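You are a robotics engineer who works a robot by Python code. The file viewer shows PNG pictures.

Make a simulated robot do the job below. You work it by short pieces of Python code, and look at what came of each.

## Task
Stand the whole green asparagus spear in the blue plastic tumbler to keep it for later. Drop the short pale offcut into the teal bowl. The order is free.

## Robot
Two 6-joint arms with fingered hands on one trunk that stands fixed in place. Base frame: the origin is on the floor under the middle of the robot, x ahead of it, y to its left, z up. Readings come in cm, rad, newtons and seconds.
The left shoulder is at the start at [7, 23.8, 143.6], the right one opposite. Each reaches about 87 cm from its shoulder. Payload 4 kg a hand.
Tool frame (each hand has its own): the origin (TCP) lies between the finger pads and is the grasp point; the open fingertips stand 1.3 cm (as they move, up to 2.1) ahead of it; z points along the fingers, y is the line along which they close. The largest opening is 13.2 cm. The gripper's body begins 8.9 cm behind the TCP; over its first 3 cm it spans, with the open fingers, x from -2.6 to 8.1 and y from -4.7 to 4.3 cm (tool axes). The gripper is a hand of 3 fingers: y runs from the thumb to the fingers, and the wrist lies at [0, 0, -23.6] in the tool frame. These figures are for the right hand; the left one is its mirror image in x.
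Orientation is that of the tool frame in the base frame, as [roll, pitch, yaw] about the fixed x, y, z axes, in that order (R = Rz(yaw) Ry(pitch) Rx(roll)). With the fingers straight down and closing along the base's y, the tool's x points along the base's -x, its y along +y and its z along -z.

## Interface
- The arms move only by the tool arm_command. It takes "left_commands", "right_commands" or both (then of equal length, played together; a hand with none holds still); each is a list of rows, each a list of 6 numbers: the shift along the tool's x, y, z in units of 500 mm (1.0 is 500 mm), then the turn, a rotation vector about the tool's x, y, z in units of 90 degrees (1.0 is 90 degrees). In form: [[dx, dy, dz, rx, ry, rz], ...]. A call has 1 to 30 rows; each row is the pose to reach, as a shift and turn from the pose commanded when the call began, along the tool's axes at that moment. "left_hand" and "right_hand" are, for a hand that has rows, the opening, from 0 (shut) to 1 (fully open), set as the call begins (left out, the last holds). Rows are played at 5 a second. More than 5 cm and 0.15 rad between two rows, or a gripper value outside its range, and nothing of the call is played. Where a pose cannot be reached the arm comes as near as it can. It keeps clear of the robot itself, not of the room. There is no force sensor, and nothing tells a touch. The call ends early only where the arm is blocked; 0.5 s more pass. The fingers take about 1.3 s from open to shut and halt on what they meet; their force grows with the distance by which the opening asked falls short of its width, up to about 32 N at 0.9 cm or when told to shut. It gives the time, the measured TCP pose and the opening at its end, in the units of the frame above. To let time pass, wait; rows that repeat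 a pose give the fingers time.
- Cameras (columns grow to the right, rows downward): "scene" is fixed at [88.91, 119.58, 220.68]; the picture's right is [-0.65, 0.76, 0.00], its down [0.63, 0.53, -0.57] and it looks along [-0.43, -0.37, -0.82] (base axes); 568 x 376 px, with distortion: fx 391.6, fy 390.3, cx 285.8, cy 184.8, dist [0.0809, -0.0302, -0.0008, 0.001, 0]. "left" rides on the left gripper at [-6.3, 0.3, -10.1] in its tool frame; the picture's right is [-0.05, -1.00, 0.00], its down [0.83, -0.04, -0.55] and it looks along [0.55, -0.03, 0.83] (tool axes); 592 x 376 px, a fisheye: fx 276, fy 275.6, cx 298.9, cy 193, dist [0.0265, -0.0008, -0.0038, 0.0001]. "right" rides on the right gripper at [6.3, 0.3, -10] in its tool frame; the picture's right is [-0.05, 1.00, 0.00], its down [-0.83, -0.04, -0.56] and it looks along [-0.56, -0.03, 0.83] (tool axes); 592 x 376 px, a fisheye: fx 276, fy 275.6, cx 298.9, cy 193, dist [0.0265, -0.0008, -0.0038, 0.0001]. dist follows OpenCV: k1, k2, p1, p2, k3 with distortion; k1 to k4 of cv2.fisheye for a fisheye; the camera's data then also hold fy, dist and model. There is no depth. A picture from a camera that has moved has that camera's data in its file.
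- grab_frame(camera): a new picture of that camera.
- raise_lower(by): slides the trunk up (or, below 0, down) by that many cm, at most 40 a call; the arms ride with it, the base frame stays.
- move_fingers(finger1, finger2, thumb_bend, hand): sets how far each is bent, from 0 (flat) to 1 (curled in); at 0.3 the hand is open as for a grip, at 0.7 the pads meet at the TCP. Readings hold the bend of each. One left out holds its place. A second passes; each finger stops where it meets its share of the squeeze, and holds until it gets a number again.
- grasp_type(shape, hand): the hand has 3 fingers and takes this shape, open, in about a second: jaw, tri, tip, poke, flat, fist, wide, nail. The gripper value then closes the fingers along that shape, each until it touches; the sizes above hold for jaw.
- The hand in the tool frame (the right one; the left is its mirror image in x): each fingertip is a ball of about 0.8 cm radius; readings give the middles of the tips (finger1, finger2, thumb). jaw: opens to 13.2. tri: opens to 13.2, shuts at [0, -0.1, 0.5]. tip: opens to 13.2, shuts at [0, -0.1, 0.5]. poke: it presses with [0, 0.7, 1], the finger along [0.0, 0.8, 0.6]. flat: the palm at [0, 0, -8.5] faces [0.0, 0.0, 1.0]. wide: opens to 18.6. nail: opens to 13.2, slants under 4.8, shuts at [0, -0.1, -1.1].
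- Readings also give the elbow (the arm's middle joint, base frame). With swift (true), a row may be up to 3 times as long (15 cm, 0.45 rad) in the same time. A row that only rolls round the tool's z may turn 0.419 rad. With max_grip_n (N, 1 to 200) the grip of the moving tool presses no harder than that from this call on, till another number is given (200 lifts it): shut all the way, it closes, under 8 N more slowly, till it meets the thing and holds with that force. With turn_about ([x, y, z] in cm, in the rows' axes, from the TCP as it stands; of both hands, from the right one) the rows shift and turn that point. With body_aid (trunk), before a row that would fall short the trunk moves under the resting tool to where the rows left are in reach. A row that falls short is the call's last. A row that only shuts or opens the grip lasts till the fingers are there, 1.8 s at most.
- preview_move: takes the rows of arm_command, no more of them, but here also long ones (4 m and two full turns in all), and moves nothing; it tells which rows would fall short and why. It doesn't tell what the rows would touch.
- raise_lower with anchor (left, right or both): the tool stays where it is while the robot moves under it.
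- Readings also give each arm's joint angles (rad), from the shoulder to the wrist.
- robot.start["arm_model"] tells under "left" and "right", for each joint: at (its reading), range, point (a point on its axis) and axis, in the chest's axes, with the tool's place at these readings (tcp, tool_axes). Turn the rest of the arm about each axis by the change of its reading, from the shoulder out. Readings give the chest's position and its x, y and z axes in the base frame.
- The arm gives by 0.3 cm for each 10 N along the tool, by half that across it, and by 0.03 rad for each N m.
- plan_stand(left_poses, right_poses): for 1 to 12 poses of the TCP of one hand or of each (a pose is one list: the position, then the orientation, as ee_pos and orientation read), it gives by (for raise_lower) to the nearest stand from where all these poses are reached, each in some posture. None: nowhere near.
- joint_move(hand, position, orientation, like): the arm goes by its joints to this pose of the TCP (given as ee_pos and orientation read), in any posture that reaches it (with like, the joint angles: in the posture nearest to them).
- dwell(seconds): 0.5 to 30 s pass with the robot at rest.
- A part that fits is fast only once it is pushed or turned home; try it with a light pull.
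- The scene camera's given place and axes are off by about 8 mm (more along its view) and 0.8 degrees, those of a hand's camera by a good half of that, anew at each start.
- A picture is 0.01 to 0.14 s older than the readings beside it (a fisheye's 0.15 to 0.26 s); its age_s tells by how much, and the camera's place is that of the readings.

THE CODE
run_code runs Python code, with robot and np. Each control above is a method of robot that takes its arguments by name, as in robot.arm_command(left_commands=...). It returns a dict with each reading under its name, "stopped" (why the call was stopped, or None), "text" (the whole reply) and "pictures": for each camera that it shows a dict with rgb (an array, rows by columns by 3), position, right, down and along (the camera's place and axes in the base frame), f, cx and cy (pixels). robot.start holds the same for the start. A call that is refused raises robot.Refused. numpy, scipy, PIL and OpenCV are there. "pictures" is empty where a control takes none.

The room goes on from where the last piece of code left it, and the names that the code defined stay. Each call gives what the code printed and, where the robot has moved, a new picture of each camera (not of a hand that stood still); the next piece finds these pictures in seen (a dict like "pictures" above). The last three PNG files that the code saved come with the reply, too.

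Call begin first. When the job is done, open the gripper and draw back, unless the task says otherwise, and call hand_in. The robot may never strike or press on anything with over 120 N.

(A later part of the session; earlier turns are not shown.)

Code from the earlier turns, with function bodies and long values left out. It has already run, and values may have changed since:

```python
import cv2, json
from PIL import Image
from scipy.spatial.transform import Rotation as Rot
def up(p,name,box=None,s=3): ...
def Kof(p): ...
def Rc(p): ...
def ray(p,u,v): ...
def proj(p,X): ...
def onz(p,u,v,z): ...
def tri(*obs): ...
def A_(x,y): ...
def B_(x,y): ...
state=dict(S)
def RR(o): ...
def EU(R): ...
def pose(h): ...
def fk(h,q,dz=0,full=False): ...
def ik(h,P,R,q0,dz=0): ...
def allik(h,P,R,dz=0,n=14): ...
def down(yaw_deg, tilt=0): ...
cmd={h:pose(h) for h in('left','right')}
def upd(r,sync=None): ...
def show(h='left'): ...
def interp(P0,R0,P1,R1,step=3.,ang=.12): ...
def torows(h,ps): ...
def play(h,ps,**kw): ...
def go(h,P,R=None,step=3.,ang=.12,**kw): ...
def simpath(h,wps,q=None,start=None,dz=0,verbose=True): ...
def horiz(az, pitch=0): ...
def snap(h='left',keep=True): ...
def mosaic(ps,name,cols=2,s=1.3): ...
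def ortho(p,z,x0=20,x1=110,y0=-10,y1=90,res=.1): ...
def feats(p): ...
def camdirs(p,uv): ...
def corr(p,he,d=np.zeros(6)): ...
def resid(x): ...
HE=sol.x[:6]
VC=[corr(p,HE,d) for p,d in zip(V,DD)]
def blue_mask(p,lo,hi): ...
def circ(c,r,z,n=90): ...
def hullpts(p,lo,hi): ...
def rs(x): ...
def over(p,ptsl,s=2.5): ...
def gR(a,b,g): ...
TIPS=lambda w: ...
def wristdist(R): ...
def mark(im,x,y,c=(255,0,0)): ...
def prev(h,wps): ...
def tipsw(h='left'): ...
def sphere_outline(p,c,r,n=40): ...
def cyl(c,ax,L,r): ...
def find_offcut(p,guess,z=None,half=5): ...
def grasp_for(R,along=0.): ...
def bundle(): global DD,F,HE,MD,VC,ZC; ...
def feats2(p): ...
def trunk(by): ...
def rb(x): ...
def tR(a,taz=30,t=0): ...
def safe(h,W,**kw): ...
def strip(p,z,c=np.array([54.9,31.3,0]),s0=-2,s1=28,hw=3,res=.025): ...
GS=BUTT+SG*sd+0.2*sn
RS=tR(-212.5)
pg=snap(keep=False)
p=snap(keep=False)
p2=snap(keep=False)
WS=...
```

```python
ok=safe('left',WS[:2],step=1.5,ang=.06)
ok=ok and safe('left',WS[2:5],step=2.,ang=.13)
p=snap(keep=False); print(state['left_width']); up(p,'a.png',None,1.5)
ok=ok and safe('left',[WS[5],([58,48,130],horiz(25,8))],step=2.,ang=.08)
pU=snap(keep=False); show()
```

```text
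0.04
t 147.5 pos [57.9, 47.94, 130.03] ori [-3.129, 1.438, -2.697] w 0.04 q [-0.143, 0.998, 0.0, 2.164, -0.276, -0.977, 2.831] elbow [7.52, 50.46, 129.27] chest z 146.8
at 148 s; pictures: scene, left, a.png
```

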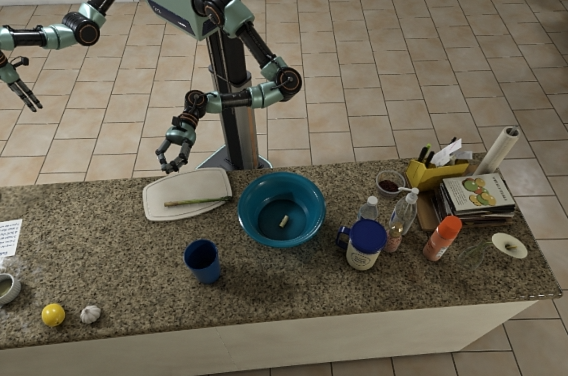

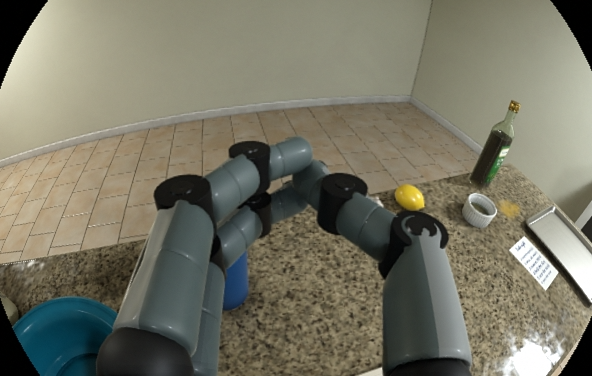

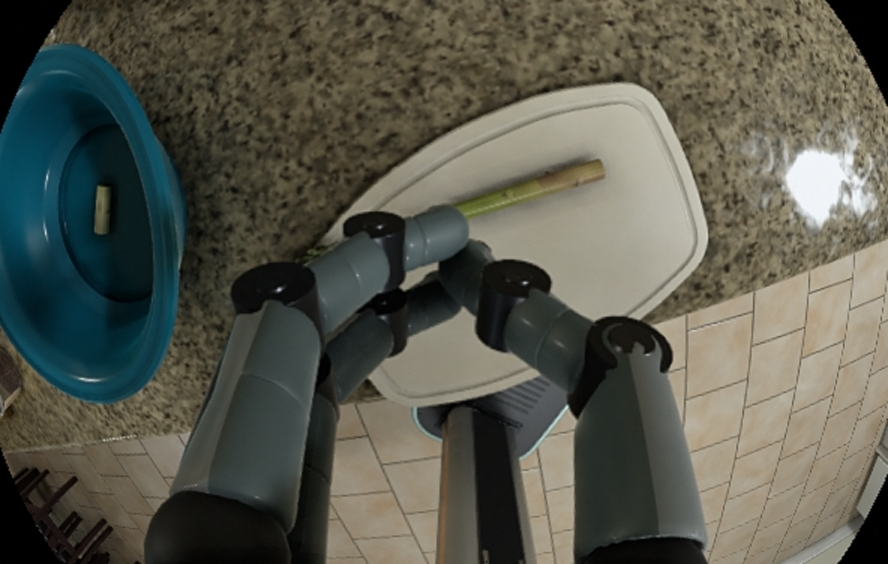

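```python
safe('left',[([53,44,122],horiz(15,40)),([52,39,112],horiz(0,60))],step=3.,ang=.1,left_hand=1.0,max_grip_n=200)
pN=snap(keep=False); pNc=corr(pN,HE); show()
ims=[ortho(p,93.2,26,68,16,54,.06)[0] for p in(VC[7],pNc)]
Image.fromarray(np.hstack(ims)).save('a.png'); up(pN,'b.png',(150,20,480,376),3.5)
```

```text
NOT [53, 44, 122] left hand would fall short: row 1 (row 1: joint 6 at its end (1 is at the shoulder); short by 1.3 cm and 0.07 rad; the last pose is in reach with the trunk moved by -20.0 cm; with body_aid the robot looks for a place from which the rows are in reach)
left fingertips at the last pose, as now bent (base frame): [[53.8, 44.6, 122.8], [52.3, 44.1, 121.0], [53.1, 43.6, 121.9]]
t 147.5 pos [57.9, 47.94, 130.03] ori [-3.129, 1.438, -2.697] w 0.04 q [-0.143, 0.998, 0.0, 2.164, -0.276, -0.977, 2.831] elbow [7.52, 50.46, 129.27] chest z 146.8
at 149 s; pictures: scene, a.png, b.png
```

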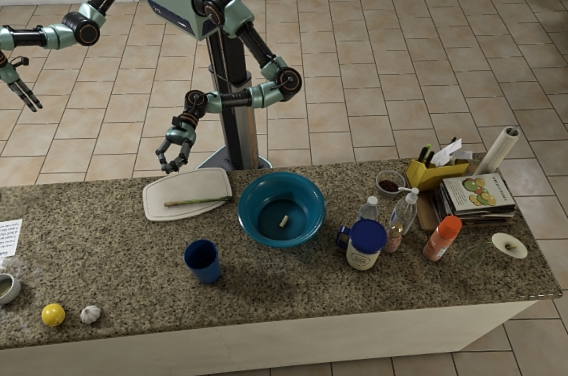

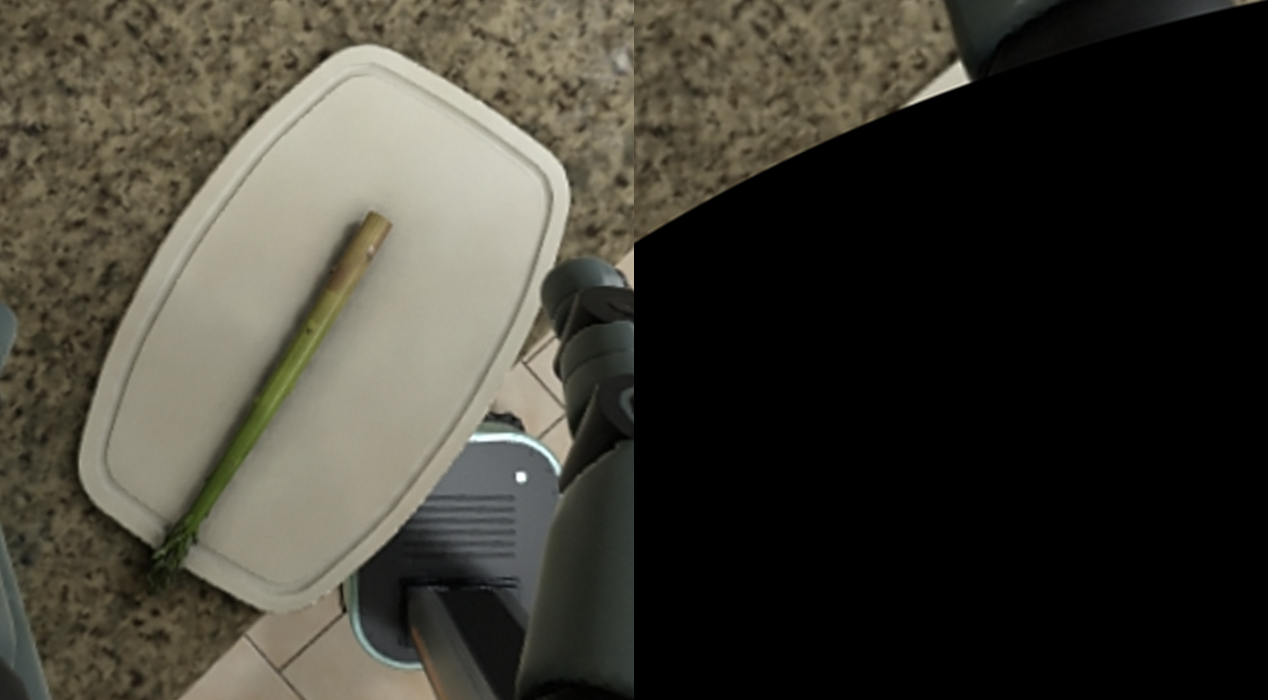

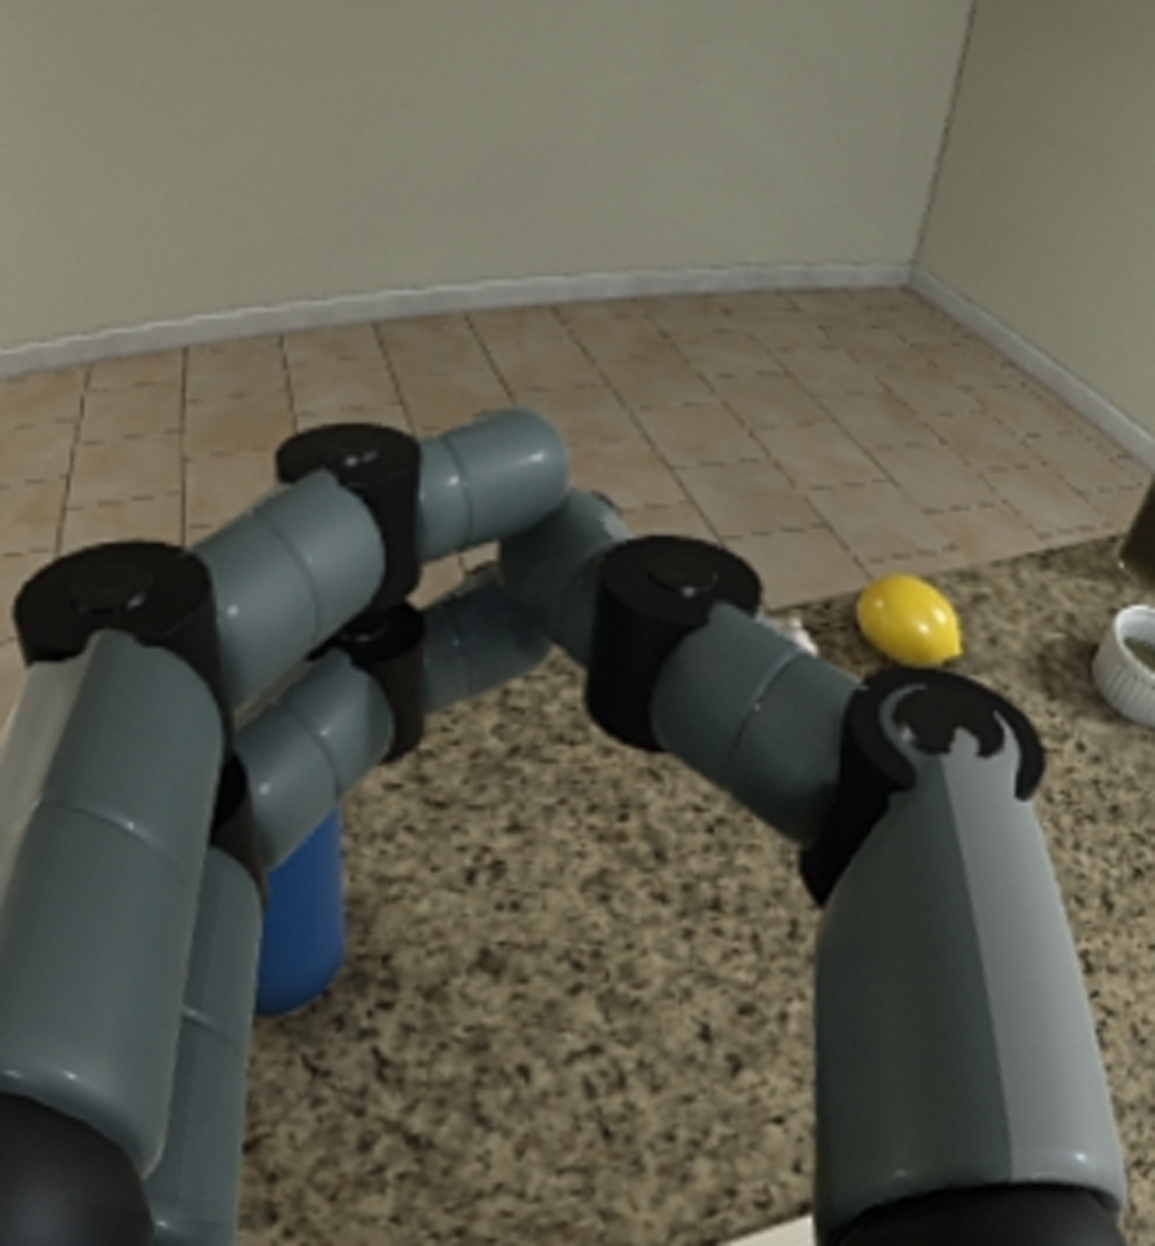

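```python
Rr=cmd['left'][1]@Rot.from_euler('z',25,degrees=True).as_matrix()
W=[(cmd['left'][0],Rr),([55,44,122],horiz(10,45)),([52,39,112],horiz(0,60))]
simpath('left',W)
if safe('left',W,step=3.,ang=.1,left_hand=1.0,max_grip_n=200):
    pN=snap(keep=False); pNc=corr(pN,HE); show()
    ims=[ortho(p,93.2,26,68,16,54,.06)[0] for p in(VC[7],pNc)]
    Image.fromarray(np.hstack(ims)).save('a.png'); up(pN,'b.png',(150,20,480,376),3.5)
```

```text
[ 58.  48. 130.] q [-0.12  0.96  0.    2.15 -0.26 -0.97  2.35] maxdq 0.16 err 0.00 elbow [  7.89  50.1  128.33] wrist [ 36.78  38.11 133.3 ]
[ 55.  44. 122.] q [-0.03  1.18  0.    2.1   0.71 -1.12  2.32] maxdq 0.14 err 0.00 elbow [  9.66  53.46 134.65] wrist [ 38.54  41.1  138.72]
[ 52.  39. 112.] q [ 0.02  0.79  0.    2.01  0.69 -1.39  1.88] maxdq 0.12 err 0.00 elbow [ 10.5   46.61 124.4 ] wrist [ 40.18  39.01 132.47]
t 153.5 pos [51.91, 38.85, 112.25] ori [3.138, 0.528, 3.135] w 13.21 q [0.003, 0.815, 0.0, 2.033, 0.695, -1.384, 1.902] elbow [9.91, 47.04, 124.96] chest z 146.8
at 154 s; pictures: scene, left, a.png, b.png
```

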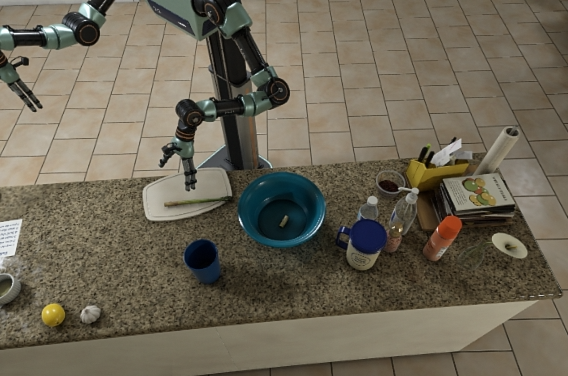

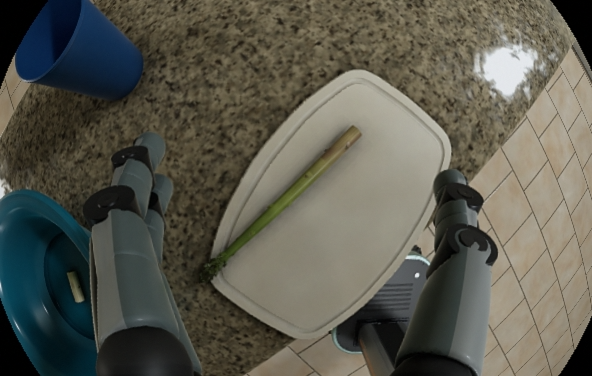

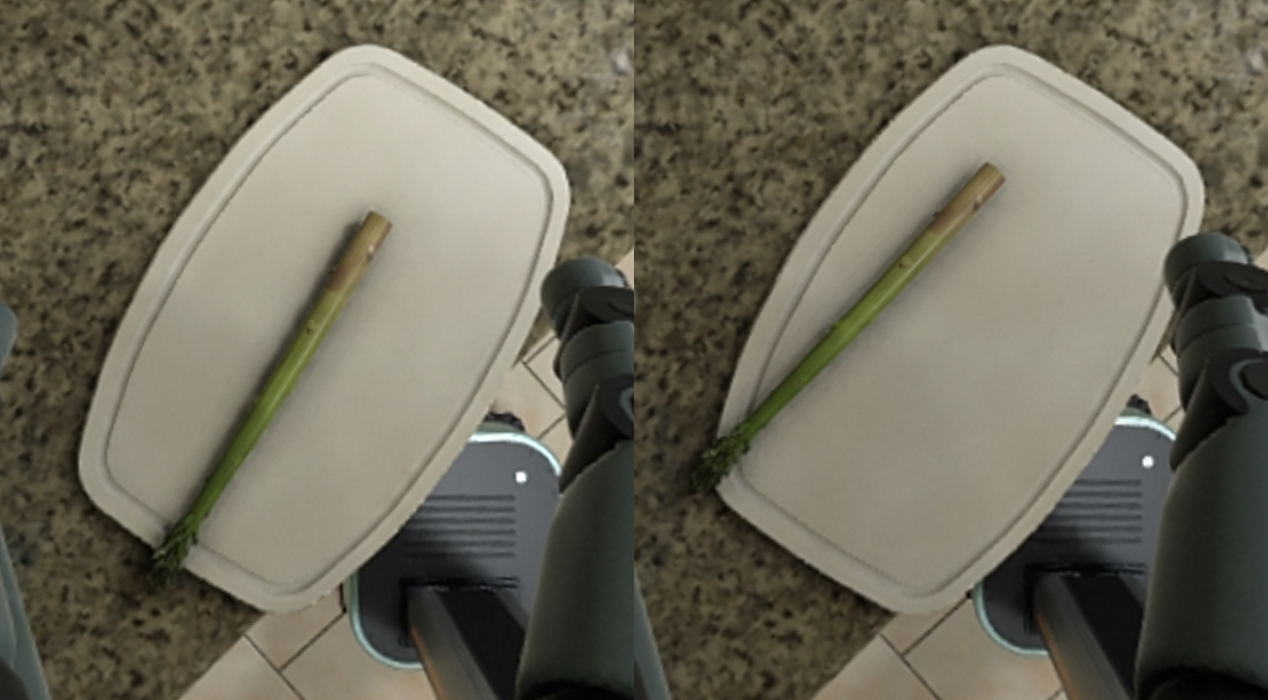

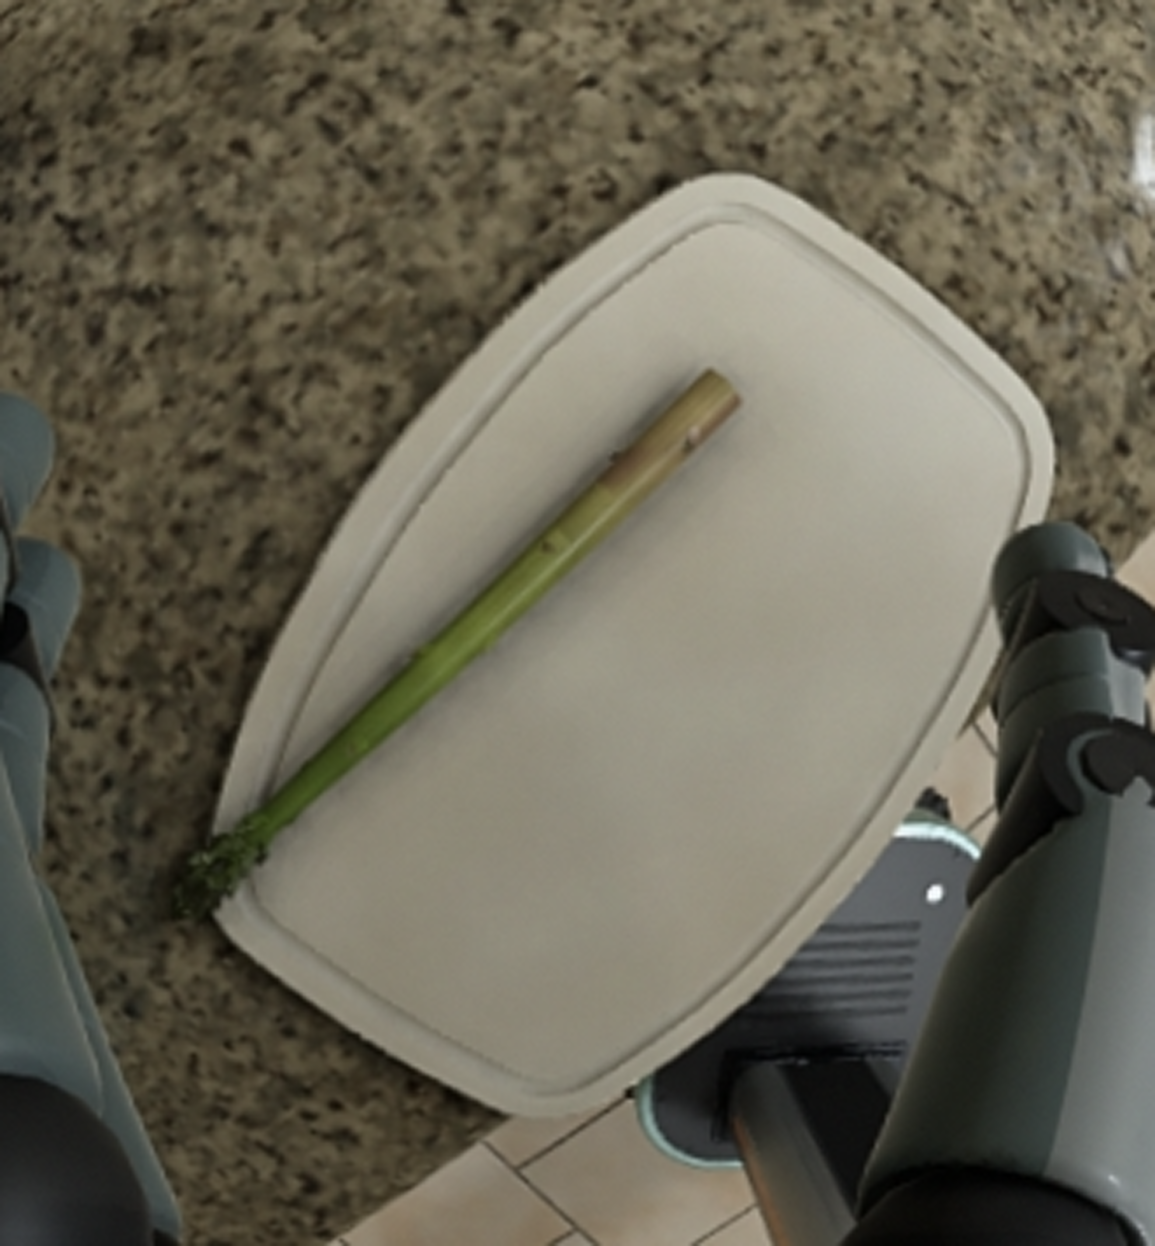

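```python
BUTT=np.array([57.65,32.45,94.0]); az=136.7
sd=np.array([np.cos(np.radians(az)),np.sin(np.radians(az)),0]); sn=np.array([sd[1],-sd[0],0])
G0=BUTT+17*sd; G0[2]=0; RS=tR(az-360)
W=[([50,41,110],tR(-60,30,15)),([50,41,108],tR(-140,30,10)),(G0-sn*4+[0,0,102],RS)]
SV=[]
if safe('left',W,step=2.5,ang=.13,left_hand=.7):
    SV.append(snap(keep=False))
    for off,z in((4,102),(0,100)):
        safe('left',[(G0+sn*off+[0,0,z],RS)],step=2.); SV.append(snap(keep=False))
    show(); print(cmd['left'][0])
    SC=[corr(p,HE) for p in SV]+[pNc]
    Image.fromarray(np.vstack([strip(p,94.,c=BUTT) for p in SC])).save('a.png')
```

```text
t 165.2 pos [45.27, 44.07, 100.09] ori [-3.138, 0.002, -0.762] w 9.33 q [0.129, 0.628, 0.0, 1.595, 0.625, -1.714, -2.32] elbow [13.49, 42.77, 121.66] chest z 146.85
[ 45.28  44.11 100.  ]
at 166 s; pictures: scene, left, a.png
```

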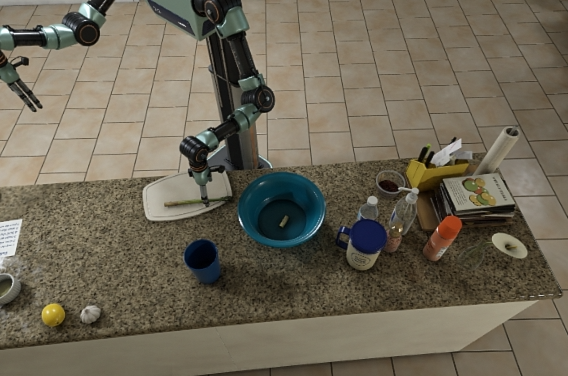

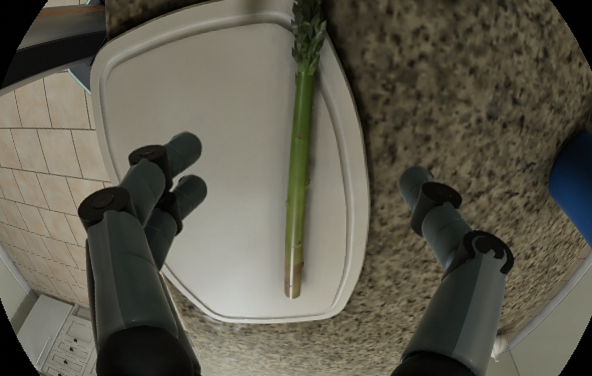

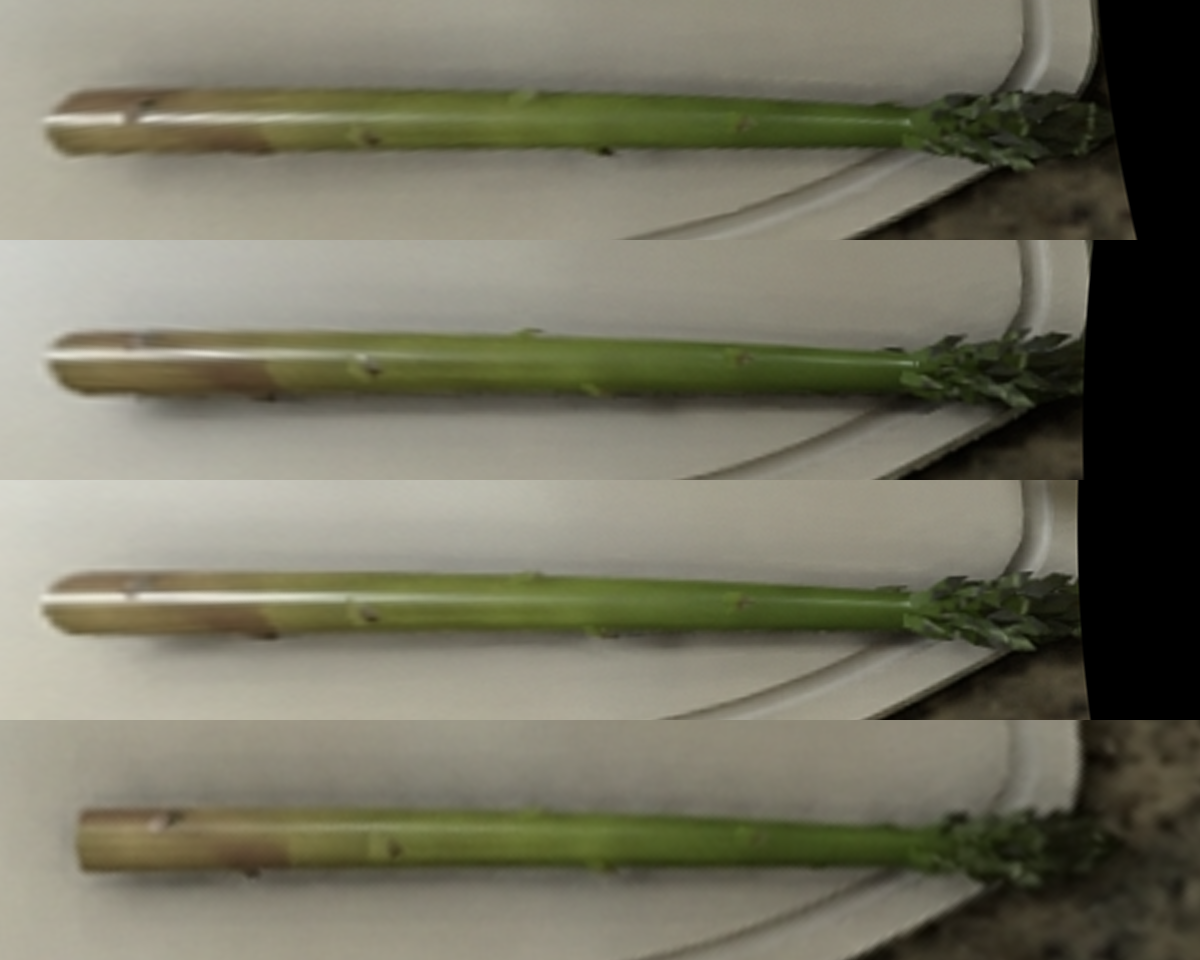

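```python
SG=16.8; GS=BUTT+SG*sd+0.14*sn; RS=tR(az-360-1)
safe('left',[(GS+[0,0,4],RS)],step=1.,left_hand=0.22); snap(keep=False)
safe('left',[(GS+[0,0,2.2],RS)],step=.7); p=snap(keep=False); pc=corr(p,HE)
st=strip(pc,93.9,c=BUTT); Image.fromarray(st).save('b.png')
def spear_n(st,s,res=.025):
    col=st[:,int((s+2)/res)-8:int((s+2)/res)+8].astype(float).mean(1); m=np.where((col[:,1]-col[:,2])/col[:,1]>.4)[0]
    return (m.min()+m.max())/2*res-3,(m.max()-m.min())*res
n_,w_=spear_n(st,SG); print(n_,w_)
if abs(n_-.14)<.35:
    for dzz in (1.0,.6,.3,.1,-.1):
        go('left',GS+[0,0,dzz],RS,step=.4,left_hand=0.18); p=snap(keep=False); e=pose('left')[0][2]-cmd['left'][0][2]; print(dzz,pose('left')[0],'%.2f'%e,tipsw()[:,2],fk('left',state['left_joint angles'])[0])
    up(p,'a.png',(170,40,430,290),4)
```

```text
0.050000000000000266 1.1500000000000001
1.0 [45.5  44.08 95.14] 0.14 [94.6  94.6  94.78] [45.21 44.02 95.33]
0.6 [45.4  44.09 94.79] 0.19 [94.25 94.25 94.43] [45.17 44.03 94.93]
0.3 [45.57 44.14 94.38] 0.08 [93.84 93.84 94.02] [45.24 44.02 94.63]
0.1 [45.41 43.96 94.3 ] 0.20 [93.76 93.88 93.94] [45.24 43.8  94.51]
-0.1 [45.41 43.97 94.28] 0.38 [93.74 93.79 93.92] [45.31 43.85 94.55]
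at 175 s; pictures: scene, left, b.png, a.png
```

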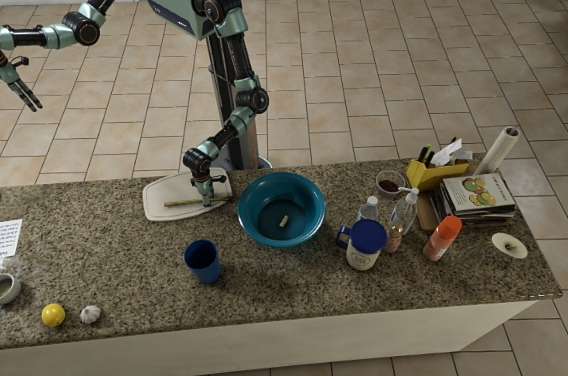

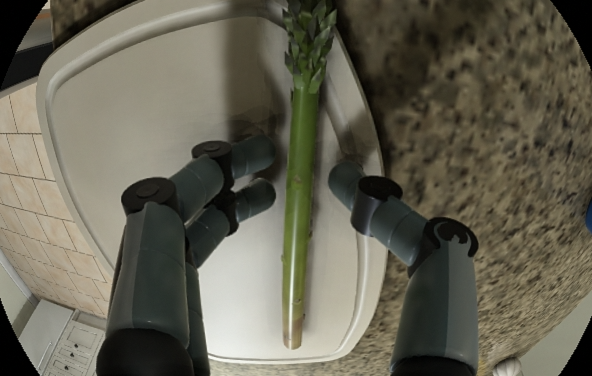

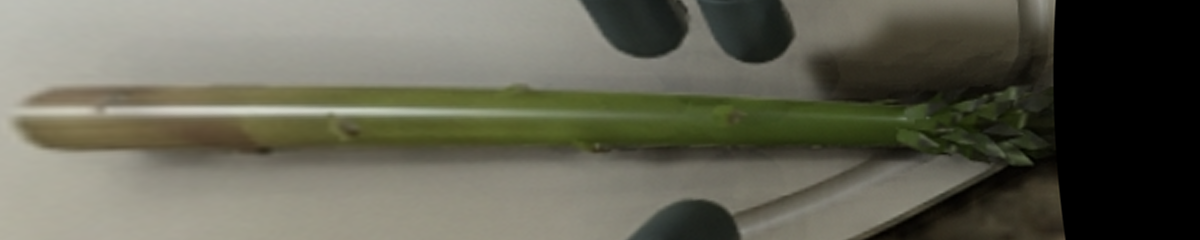

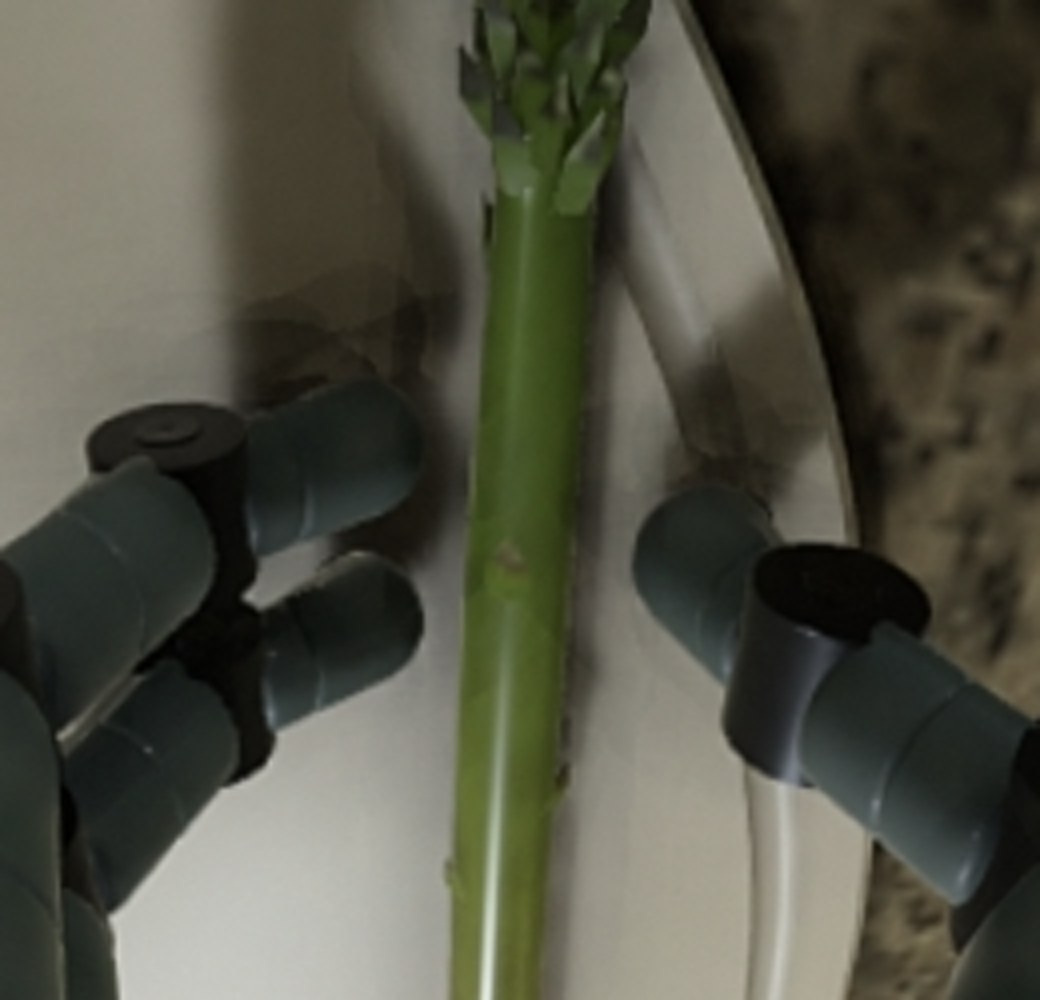

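```python
def ease(h,P,R=None,n=10,**kw):
    P0,R0=cmd[h]; R=R0 if R is None else R; rv=Rot.from_matrix(R0.T@R).as_rotvec(); P=np.array(P,float)
    ps=[]
    for i in range(1,n+1):
        f=.5-.5*np.cos(np.pi*i/n); ps.append((P0+(P-P0)*f,R0@Rot.from_rotvec(rv*f).as_matrix()))
    return play(h,ps,**kw)
play('left',[(GS+[0,0,.12],RS)]*8,left_hand=0.,max_grip_n=7); print(state['left_width'])
play('left',[(GS+[0,0,.12],RS)]*5,left_hand=0.,max_grip_n=14); pg=snap(keep=False); print(state['left_width'],state['left_fingertips'])
ease('left',GS+[0,0,3],n=8); p=snap(keep=False); print(state['left_width'],state['left_fingertips'])
ps=[pg,p]
if state['left_width']>.5:
    for k in range(2):
        go('left',GS+[0,0,6],step=1.5); go('left',GS+[0,0,3],step=1.5)
        ps.append(snap(keep=False)); print(state['left_width'],state['left_fingertips'])
        if state['left_width']<.5: break
Image.fromarray(np.hstack([cv2.resize(x['rgb'][:,240:360],None,fx=3,fy=3,interpolation=cv2.INTER_CUBIC) for x in ps])).save('a.png')
```

```text
0.83
0.76 [[-1.2, 1.2, 0.51], [1.21, 1.17, 0.51], [0.05, -1.12, 0.39]]
0.76 [[-1.2, 1.2, 0.51], [1.21, 1.17, 0.51], [0.05, -1.12, 0.39]]
0.77 [[-1.17, 1.09, 0.52], [1.21, 1.17, 0.51], [0.05, -1.12, 0.39]]
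0.77 [[-1.17, 1.09, 0.52], [1.21, 1.17, 0.51], [0.05, -1.12, 0.39]]
at 185 s; pictures: scene, left, a.png
```

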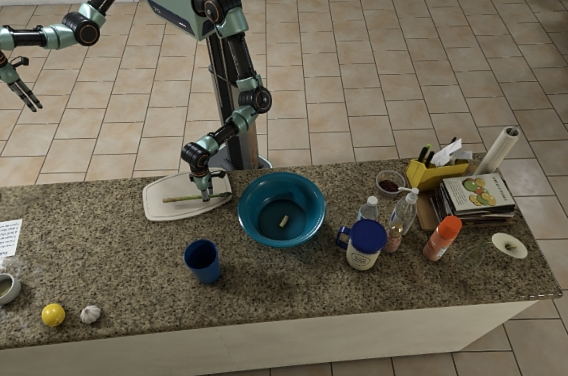

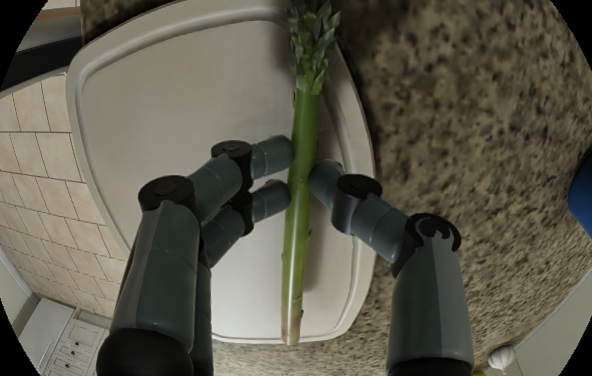

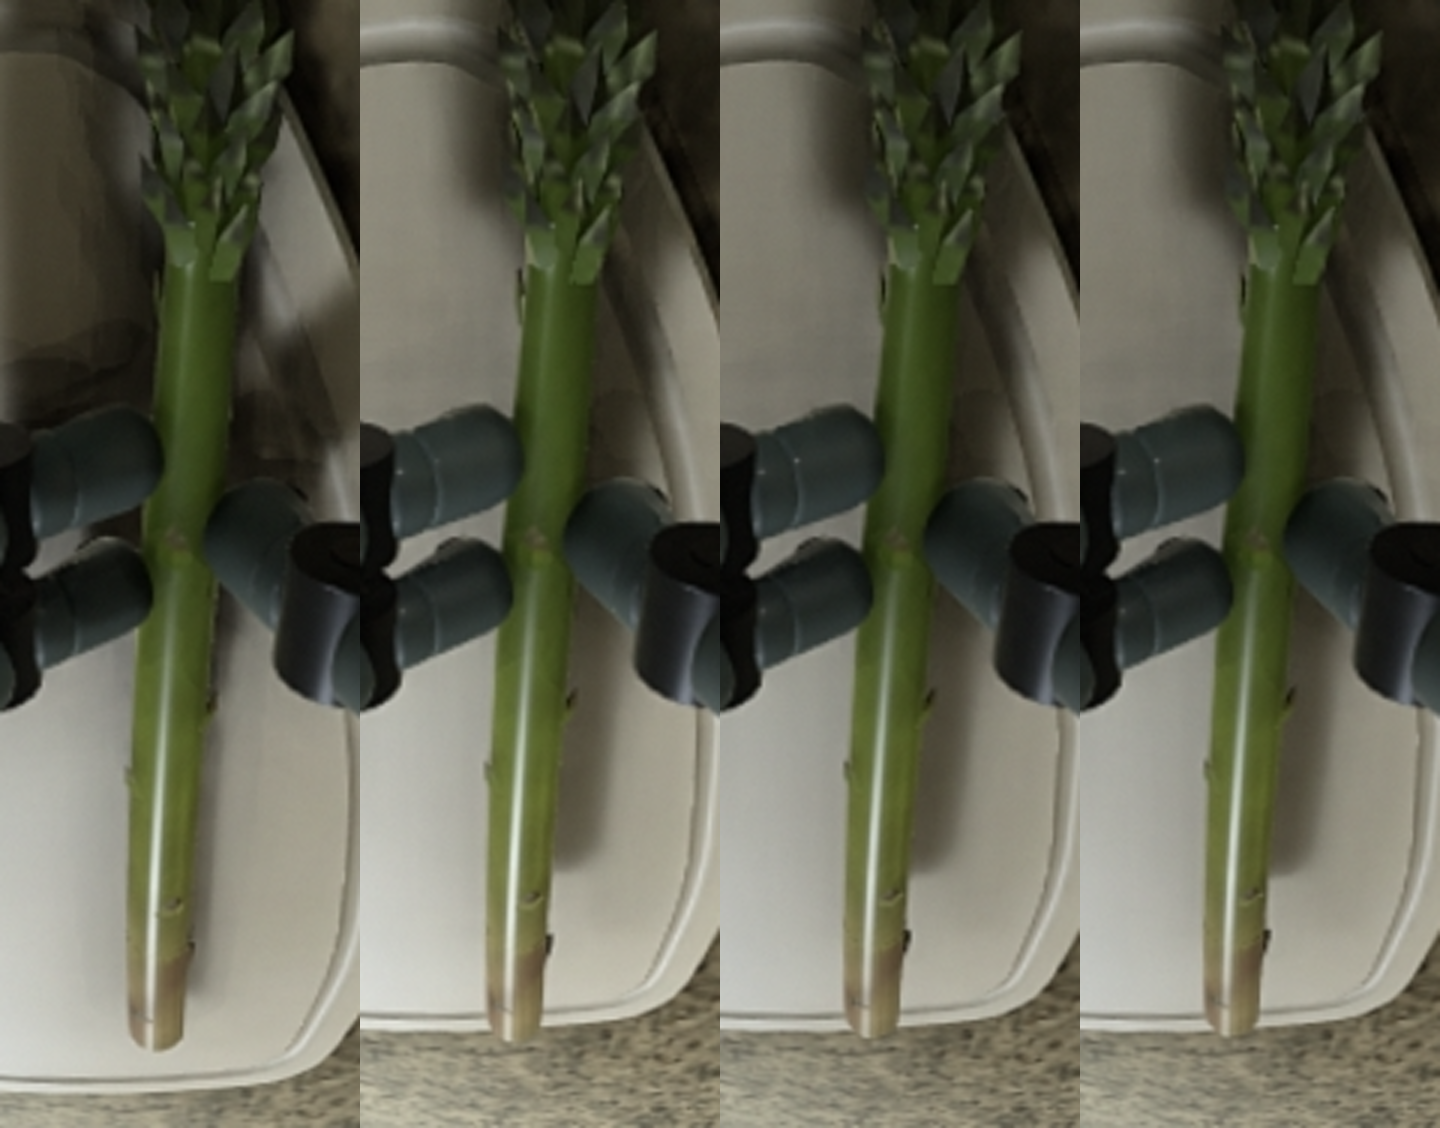

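```python
def held(): return state['left_width']>.5
def gentle(W):
    for P,R,n in W:
        t=prev('left',[(P,R)])
        if 'every row' not in t: print('NOT',P,t); return False
        ease('left',P,R,n=n); print(np.array(P),'w',state['left_width'])
        if not held(): return False
    return True
PT=[57,37,100.5]
W=[(PT,RS,14),(PT,tR(-145),20),(PT,tR(-65),20),(PT,tR(18),20)]
q=simpath('left',[w[:2] for w in W])
W3=[([60,39,108],horiz(18,50)),([64,42,117],horiz(18,10)),([65,50,128],horiz(20,5))]
q=simpath('left',W3,q=q,start=(np.array(PT),tR(18)))
for dz in(0,-8,-14):
    print(dz); simpath('left',[([65,50,128],horiz(20,5)),([66.5,64.6,127],horiz(20,5)),([68,65.2,116],horiz(20,12)),([69.8,65.9,109.8],horiz(20,19))],q=q,start=(np.array([65,50,128.]),horiz(20,5)),dz=dz)
ok=gentle(W); p=snap(keep=False); show()
```

```text
[ 57.   37.  100.5] q [ 0.55  0.28  0.    1.16  0.24 -1.72 -2.46] maxdq 0.10 err 0.00 elbow [ 25.67  32.71 122.24] wrist [ 57.    37.01 124.14]
[ 57.   37.  100.5] q [ 0.55  0.28  0.    1.16  0.24 -1.72 -1.07] maxdq 0.12 err 0.00 elbow [ 25.67  32.71 122.24] wrist [ 57.    37.01 124.14]
[ 57.   37.  100.5] q [ 0.55  0.28  0.    1.16  0.24 -1.72  0.32] maxdq 0.12 err 0.00 elbow [ 25.67  32.71 122.23] wrist [ 57.    37.01 124.14]
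[ 57.   37.  100.5] q [ 0.55  0.28  0.    1.16  0.24 -1.72  1.77] maxdq 0.11 err 0.00 elbow [ 25.67  32.71 122.23] wrist [ 57.    37.01 124.14]
[ 60.  39. 108.] q [ 0.17  0.37  0.    1.77  0.14 -1.27  1.95] maxdq 0.15 err 0.00 elbow [ 14.95  35.46 117.99] wrist [ 45.55  34.31 126.11]
[ 64.  42. 117.] q [ 0.01  0.4   0.    1.78 -0.41 -0.55  2.39] maxdq 0.16 err 0.00 elbow [ 10.42  36.19 117.42] wrist [ 41.86  34.81 121.11]
[ 65.  50. 128.] q [ 0.09  0.74  0.    1.83 -0.24 -0.64  2.53] maxdq 0.07 err 0.00 elbow [ 12.04  45.41 123.64] wrist [ 42.87  41.95 130.07]
0
[ 65.  50. 128.] q [ 0.09  0.74  0.    1.83 -0.24 -0.64  2.53] maxdq 0.00 err 0.00 elbow [ 12.04  45.41 123.64] wrist [ 42.87  41.95 130.07]
[ 66.5  64.6 127. ] q [ 0.18  0.93  0.    1.38  0.01 -0.25  2.47] maxdq 0.11 err 0.00 elbow [ 13.49  49.46 128.67] wrist [ 44.37  56.55 129.07]
[ 68.   65.2 116. ] q [ 0.32  0.74  0.    1.07  0.57 -0.14  1.7 ] maxdq 0.27 err 0.00 elbow [ 17.28  45.3  125.31] wrist [ 46.27  57.3  120.92]
[ 69.8  65.9 109.8] q [ 0.52  0.64  0.    0.72  1.28 -0.18  0.81] maxdq 0.30 err 0.00 elbow [ 22.47  42.89 126.14] wrist [ 48.79  58.26 117.49]
-8
[ 65.  50. 128.] q [ 0.19  0.87  0.    1.93 -0.03 -0.8   2.45] maxdq 0.21 err 0.00 elbow [ 13.79  48.28 119.21] wrist [ 42.87  41.95 130.07]
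[ 66.5  64.6 127. ] q [ 0.22  1.07  0.    1.5   0.25 -0.39  2.37] maxdq 0.12 err 0.00 elbow [ 13.34  51.89 124.65] wrist [ 44.37  56.55 129.07]
[ 68.   65.2 116. ] q [ 0.3   0.86  0.    1.28  0.44 -0.33  1.96] maxdq 0.11 err 0.00 elbow [ 15.96  48.12 119.89] wrist [ 46.27  57.3  120.92]
[ 69.8  65.9 109.8] q [ 0.44  0.75  0.    1.03  0.68 -0.36  1.55] maxdq 0.14 err 0.00 elbow [ 19.82  45.53 118.96] wrist [ 48.79  58.26 117.5 ]
-14
[ 65.  50. 128.] q [ 0.31  0.93  0.    1.96  0.11 -0.91  2.37] maxdq 0.35 err 0.00 elbow [ 15.71  49.43 115.57] wrist [ 42.87  41.95 130.07]
[ 66.5  64.6 127. ] q [ 0.31  1.14  0.    1.54  0.42 -0.49  2.26] maxdq 0.12 err 0.00 elbow [ 13.9   52.91 121.17] wrist [ 44.37  56.55 129.07]
[ 68.   65.2 116. ] q [ 0.33  0.95  0.    1.37  0.49 -0.45  1.99] maxdq 0.08 err 0.00 elbow [ 15.83  49.84 116.26] wrist [ 46.27  57.3  120.92]
[ 69.8  65.9 109.8] q [ 0.45  0.82  0.    1.17  0.62 -0.5   1.69] maxdq 0.11 err 0.00 elbow [ 19.24  47.22 114.59] wrist [ 48.79  58.26 117.5 ]
[ 57.   37.  100.5] w 0.77
[ 57.   37.  100.5] w 0.77
[ 57.   37.  100.5] w 0.77
[ 57.   37.  100.5] w 0.76
t 200.9 pos [56.96, 36.89, 100.69] ori [3.14, 0.003, -2.835] w 0.76 q [0.529, 0.286, 0.0, 1.206, 0.248, -1.742, 1.775] elbow [25.14, 32.9, 121.74] chest z 146.75
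at 201 s; pictures: scene, left
```

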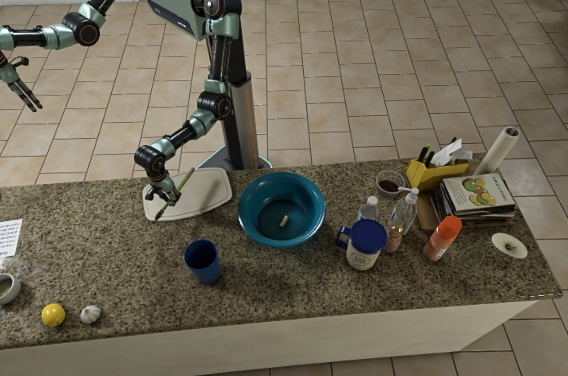

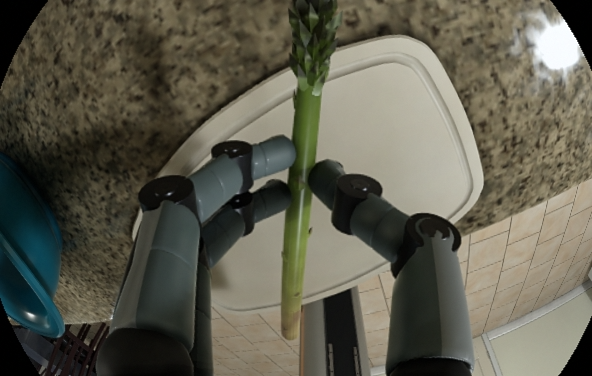

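```python
ok=gentle([([60,39,109.5],horiz(18,50),14),([64,42,118],horiz(18,10),14)])
p=snap(keep=False); show()
if ok:
    ok=gentle([([64,44,136],horiz(20,8),16)])
    if ok: trunk(-10); print(state['left_width'])
    pU=snap(keep=False); show()
sU=robot.grab_frame(camera='scene')['pictures']['scene']; up(sU,'a.png',(100,70,300,300),5); up(p,'b.png',None,2)
```

```text
[ 60.   39.  109.5] w 0.76
[ 64  42 118] w 0.76
t 207.9 pos [63.89, 41.93, 118.16] ori [3.134, 1.399, -2.841] w 0.76 q [0.002, 0.422, 0.0, 1.826, -0.38, -0.576, 2.372] elbow [10.26, 36.63, 117.45] chest z 146.87
[ 64  44 136] w 0.73
0.73
t 213.8 pos [63.76, 43.92, 126.18] ori [3.14, 1.436, -2.796] w 0.73 q [0.213, 0.684, 0.0, 2.087, -0.066, -1.002, 2.29] elbow [15.2, 44.03, 113.62] chest z 137.32
at 214 s; pictures: scene, right, left, a.png, b.png
```

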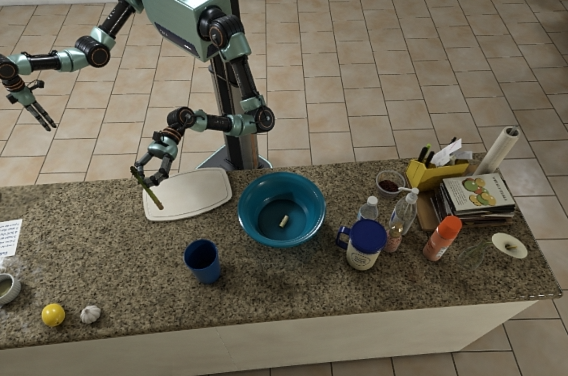

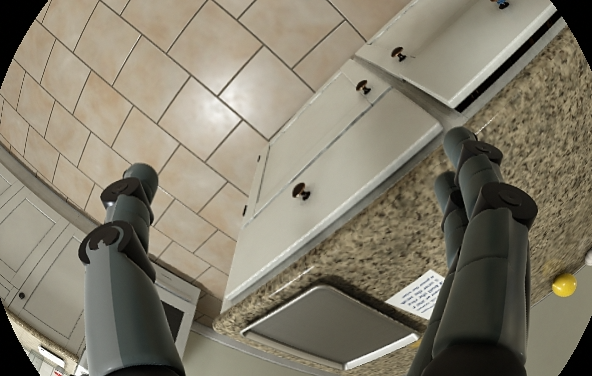

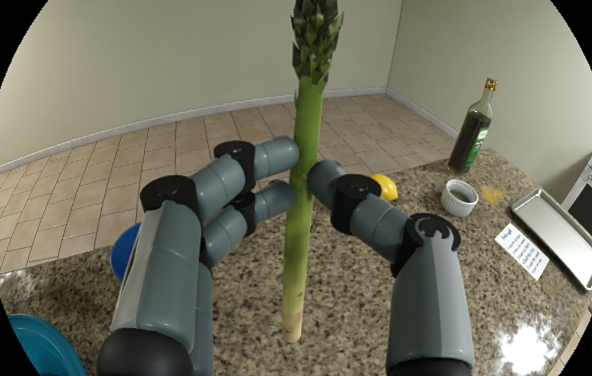

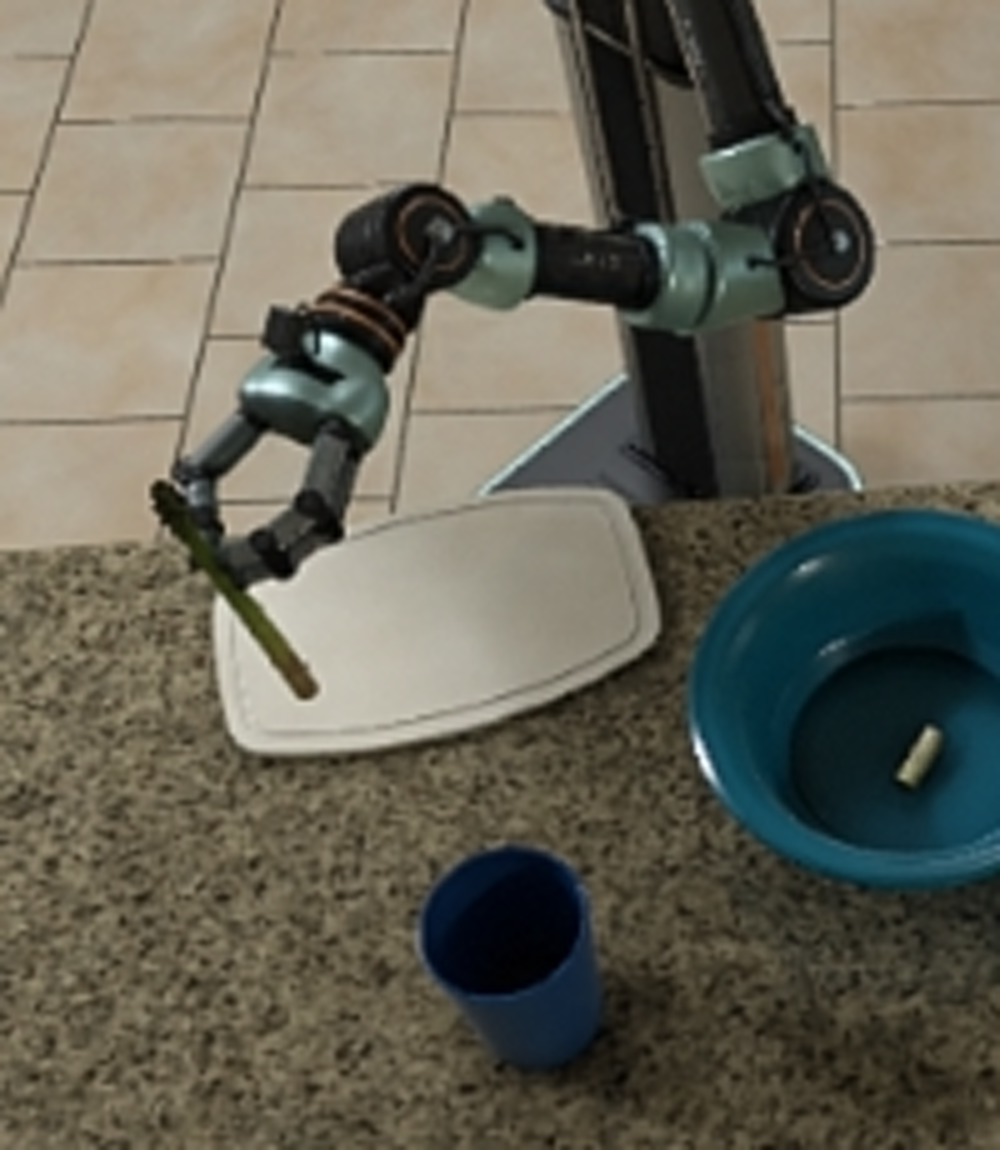

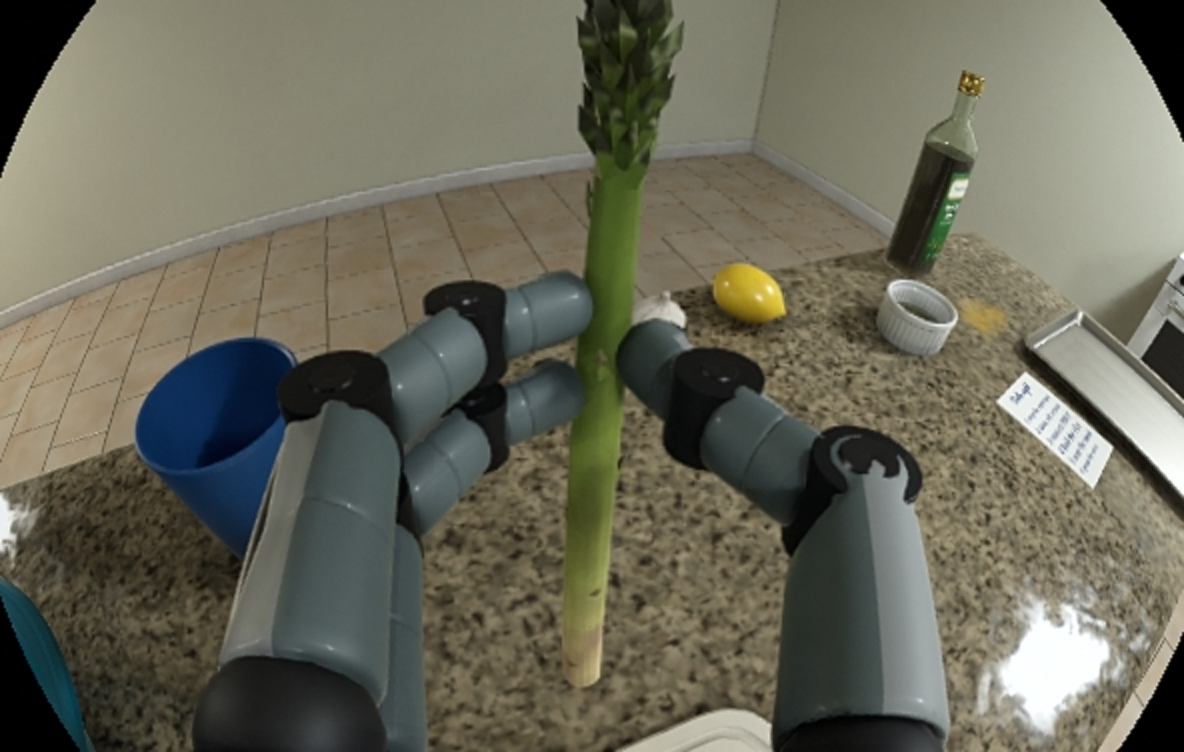

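```python
def butt_tool(p,u,v,L=16.8):
    pc=corr(p,HE); o,d=ray(pc,u,v); P,R=p['tool']; o=R.T@(o-P); d=R.T@d
    t=(L-o[0])/d[0]; return o+t*d
BT=butt_tool(pU,291,338); print(BT)
CC=np.array([65.84,64.37]); RIM=107.05
R1=horiz(20,6); P1=np.r_[CC,RIM+2.5]-R1@BT; print(P1)
ok=gentle([(P1,R1,16)]); p=snap(keep=False); show()
pc=corr(p,HE); P,R=pose('left')
Image.fromarray(over(pc,[circ(CC,5.07,RIM),circ(CC,3.2,92.6),sphere_outline(pc,P+R@BT,.8)],2.5)).save('a.png')
sU=robot.grab_frame(camera='scene')['pictures']['scene']; up(sU,'b.png',(130,120,290,300),6)
```

```text
[16.8  -0.23  1.08]
[ 66.4   64.82 126.37]
[ 66.4   64.82 126.37] w 0.73
t 218.4 pos [66.2, 64.71, 126.56] ori [3.132, 1.465, -2.805] w 0.73 q [0.195, 1.145, 0.0, 1.539, 0.288, -0.422, 2.407] elbow [12.63, 52.77, 124.87] chest z 137.34
at 219 s; pictures: scene, left, a.png, b.png
```

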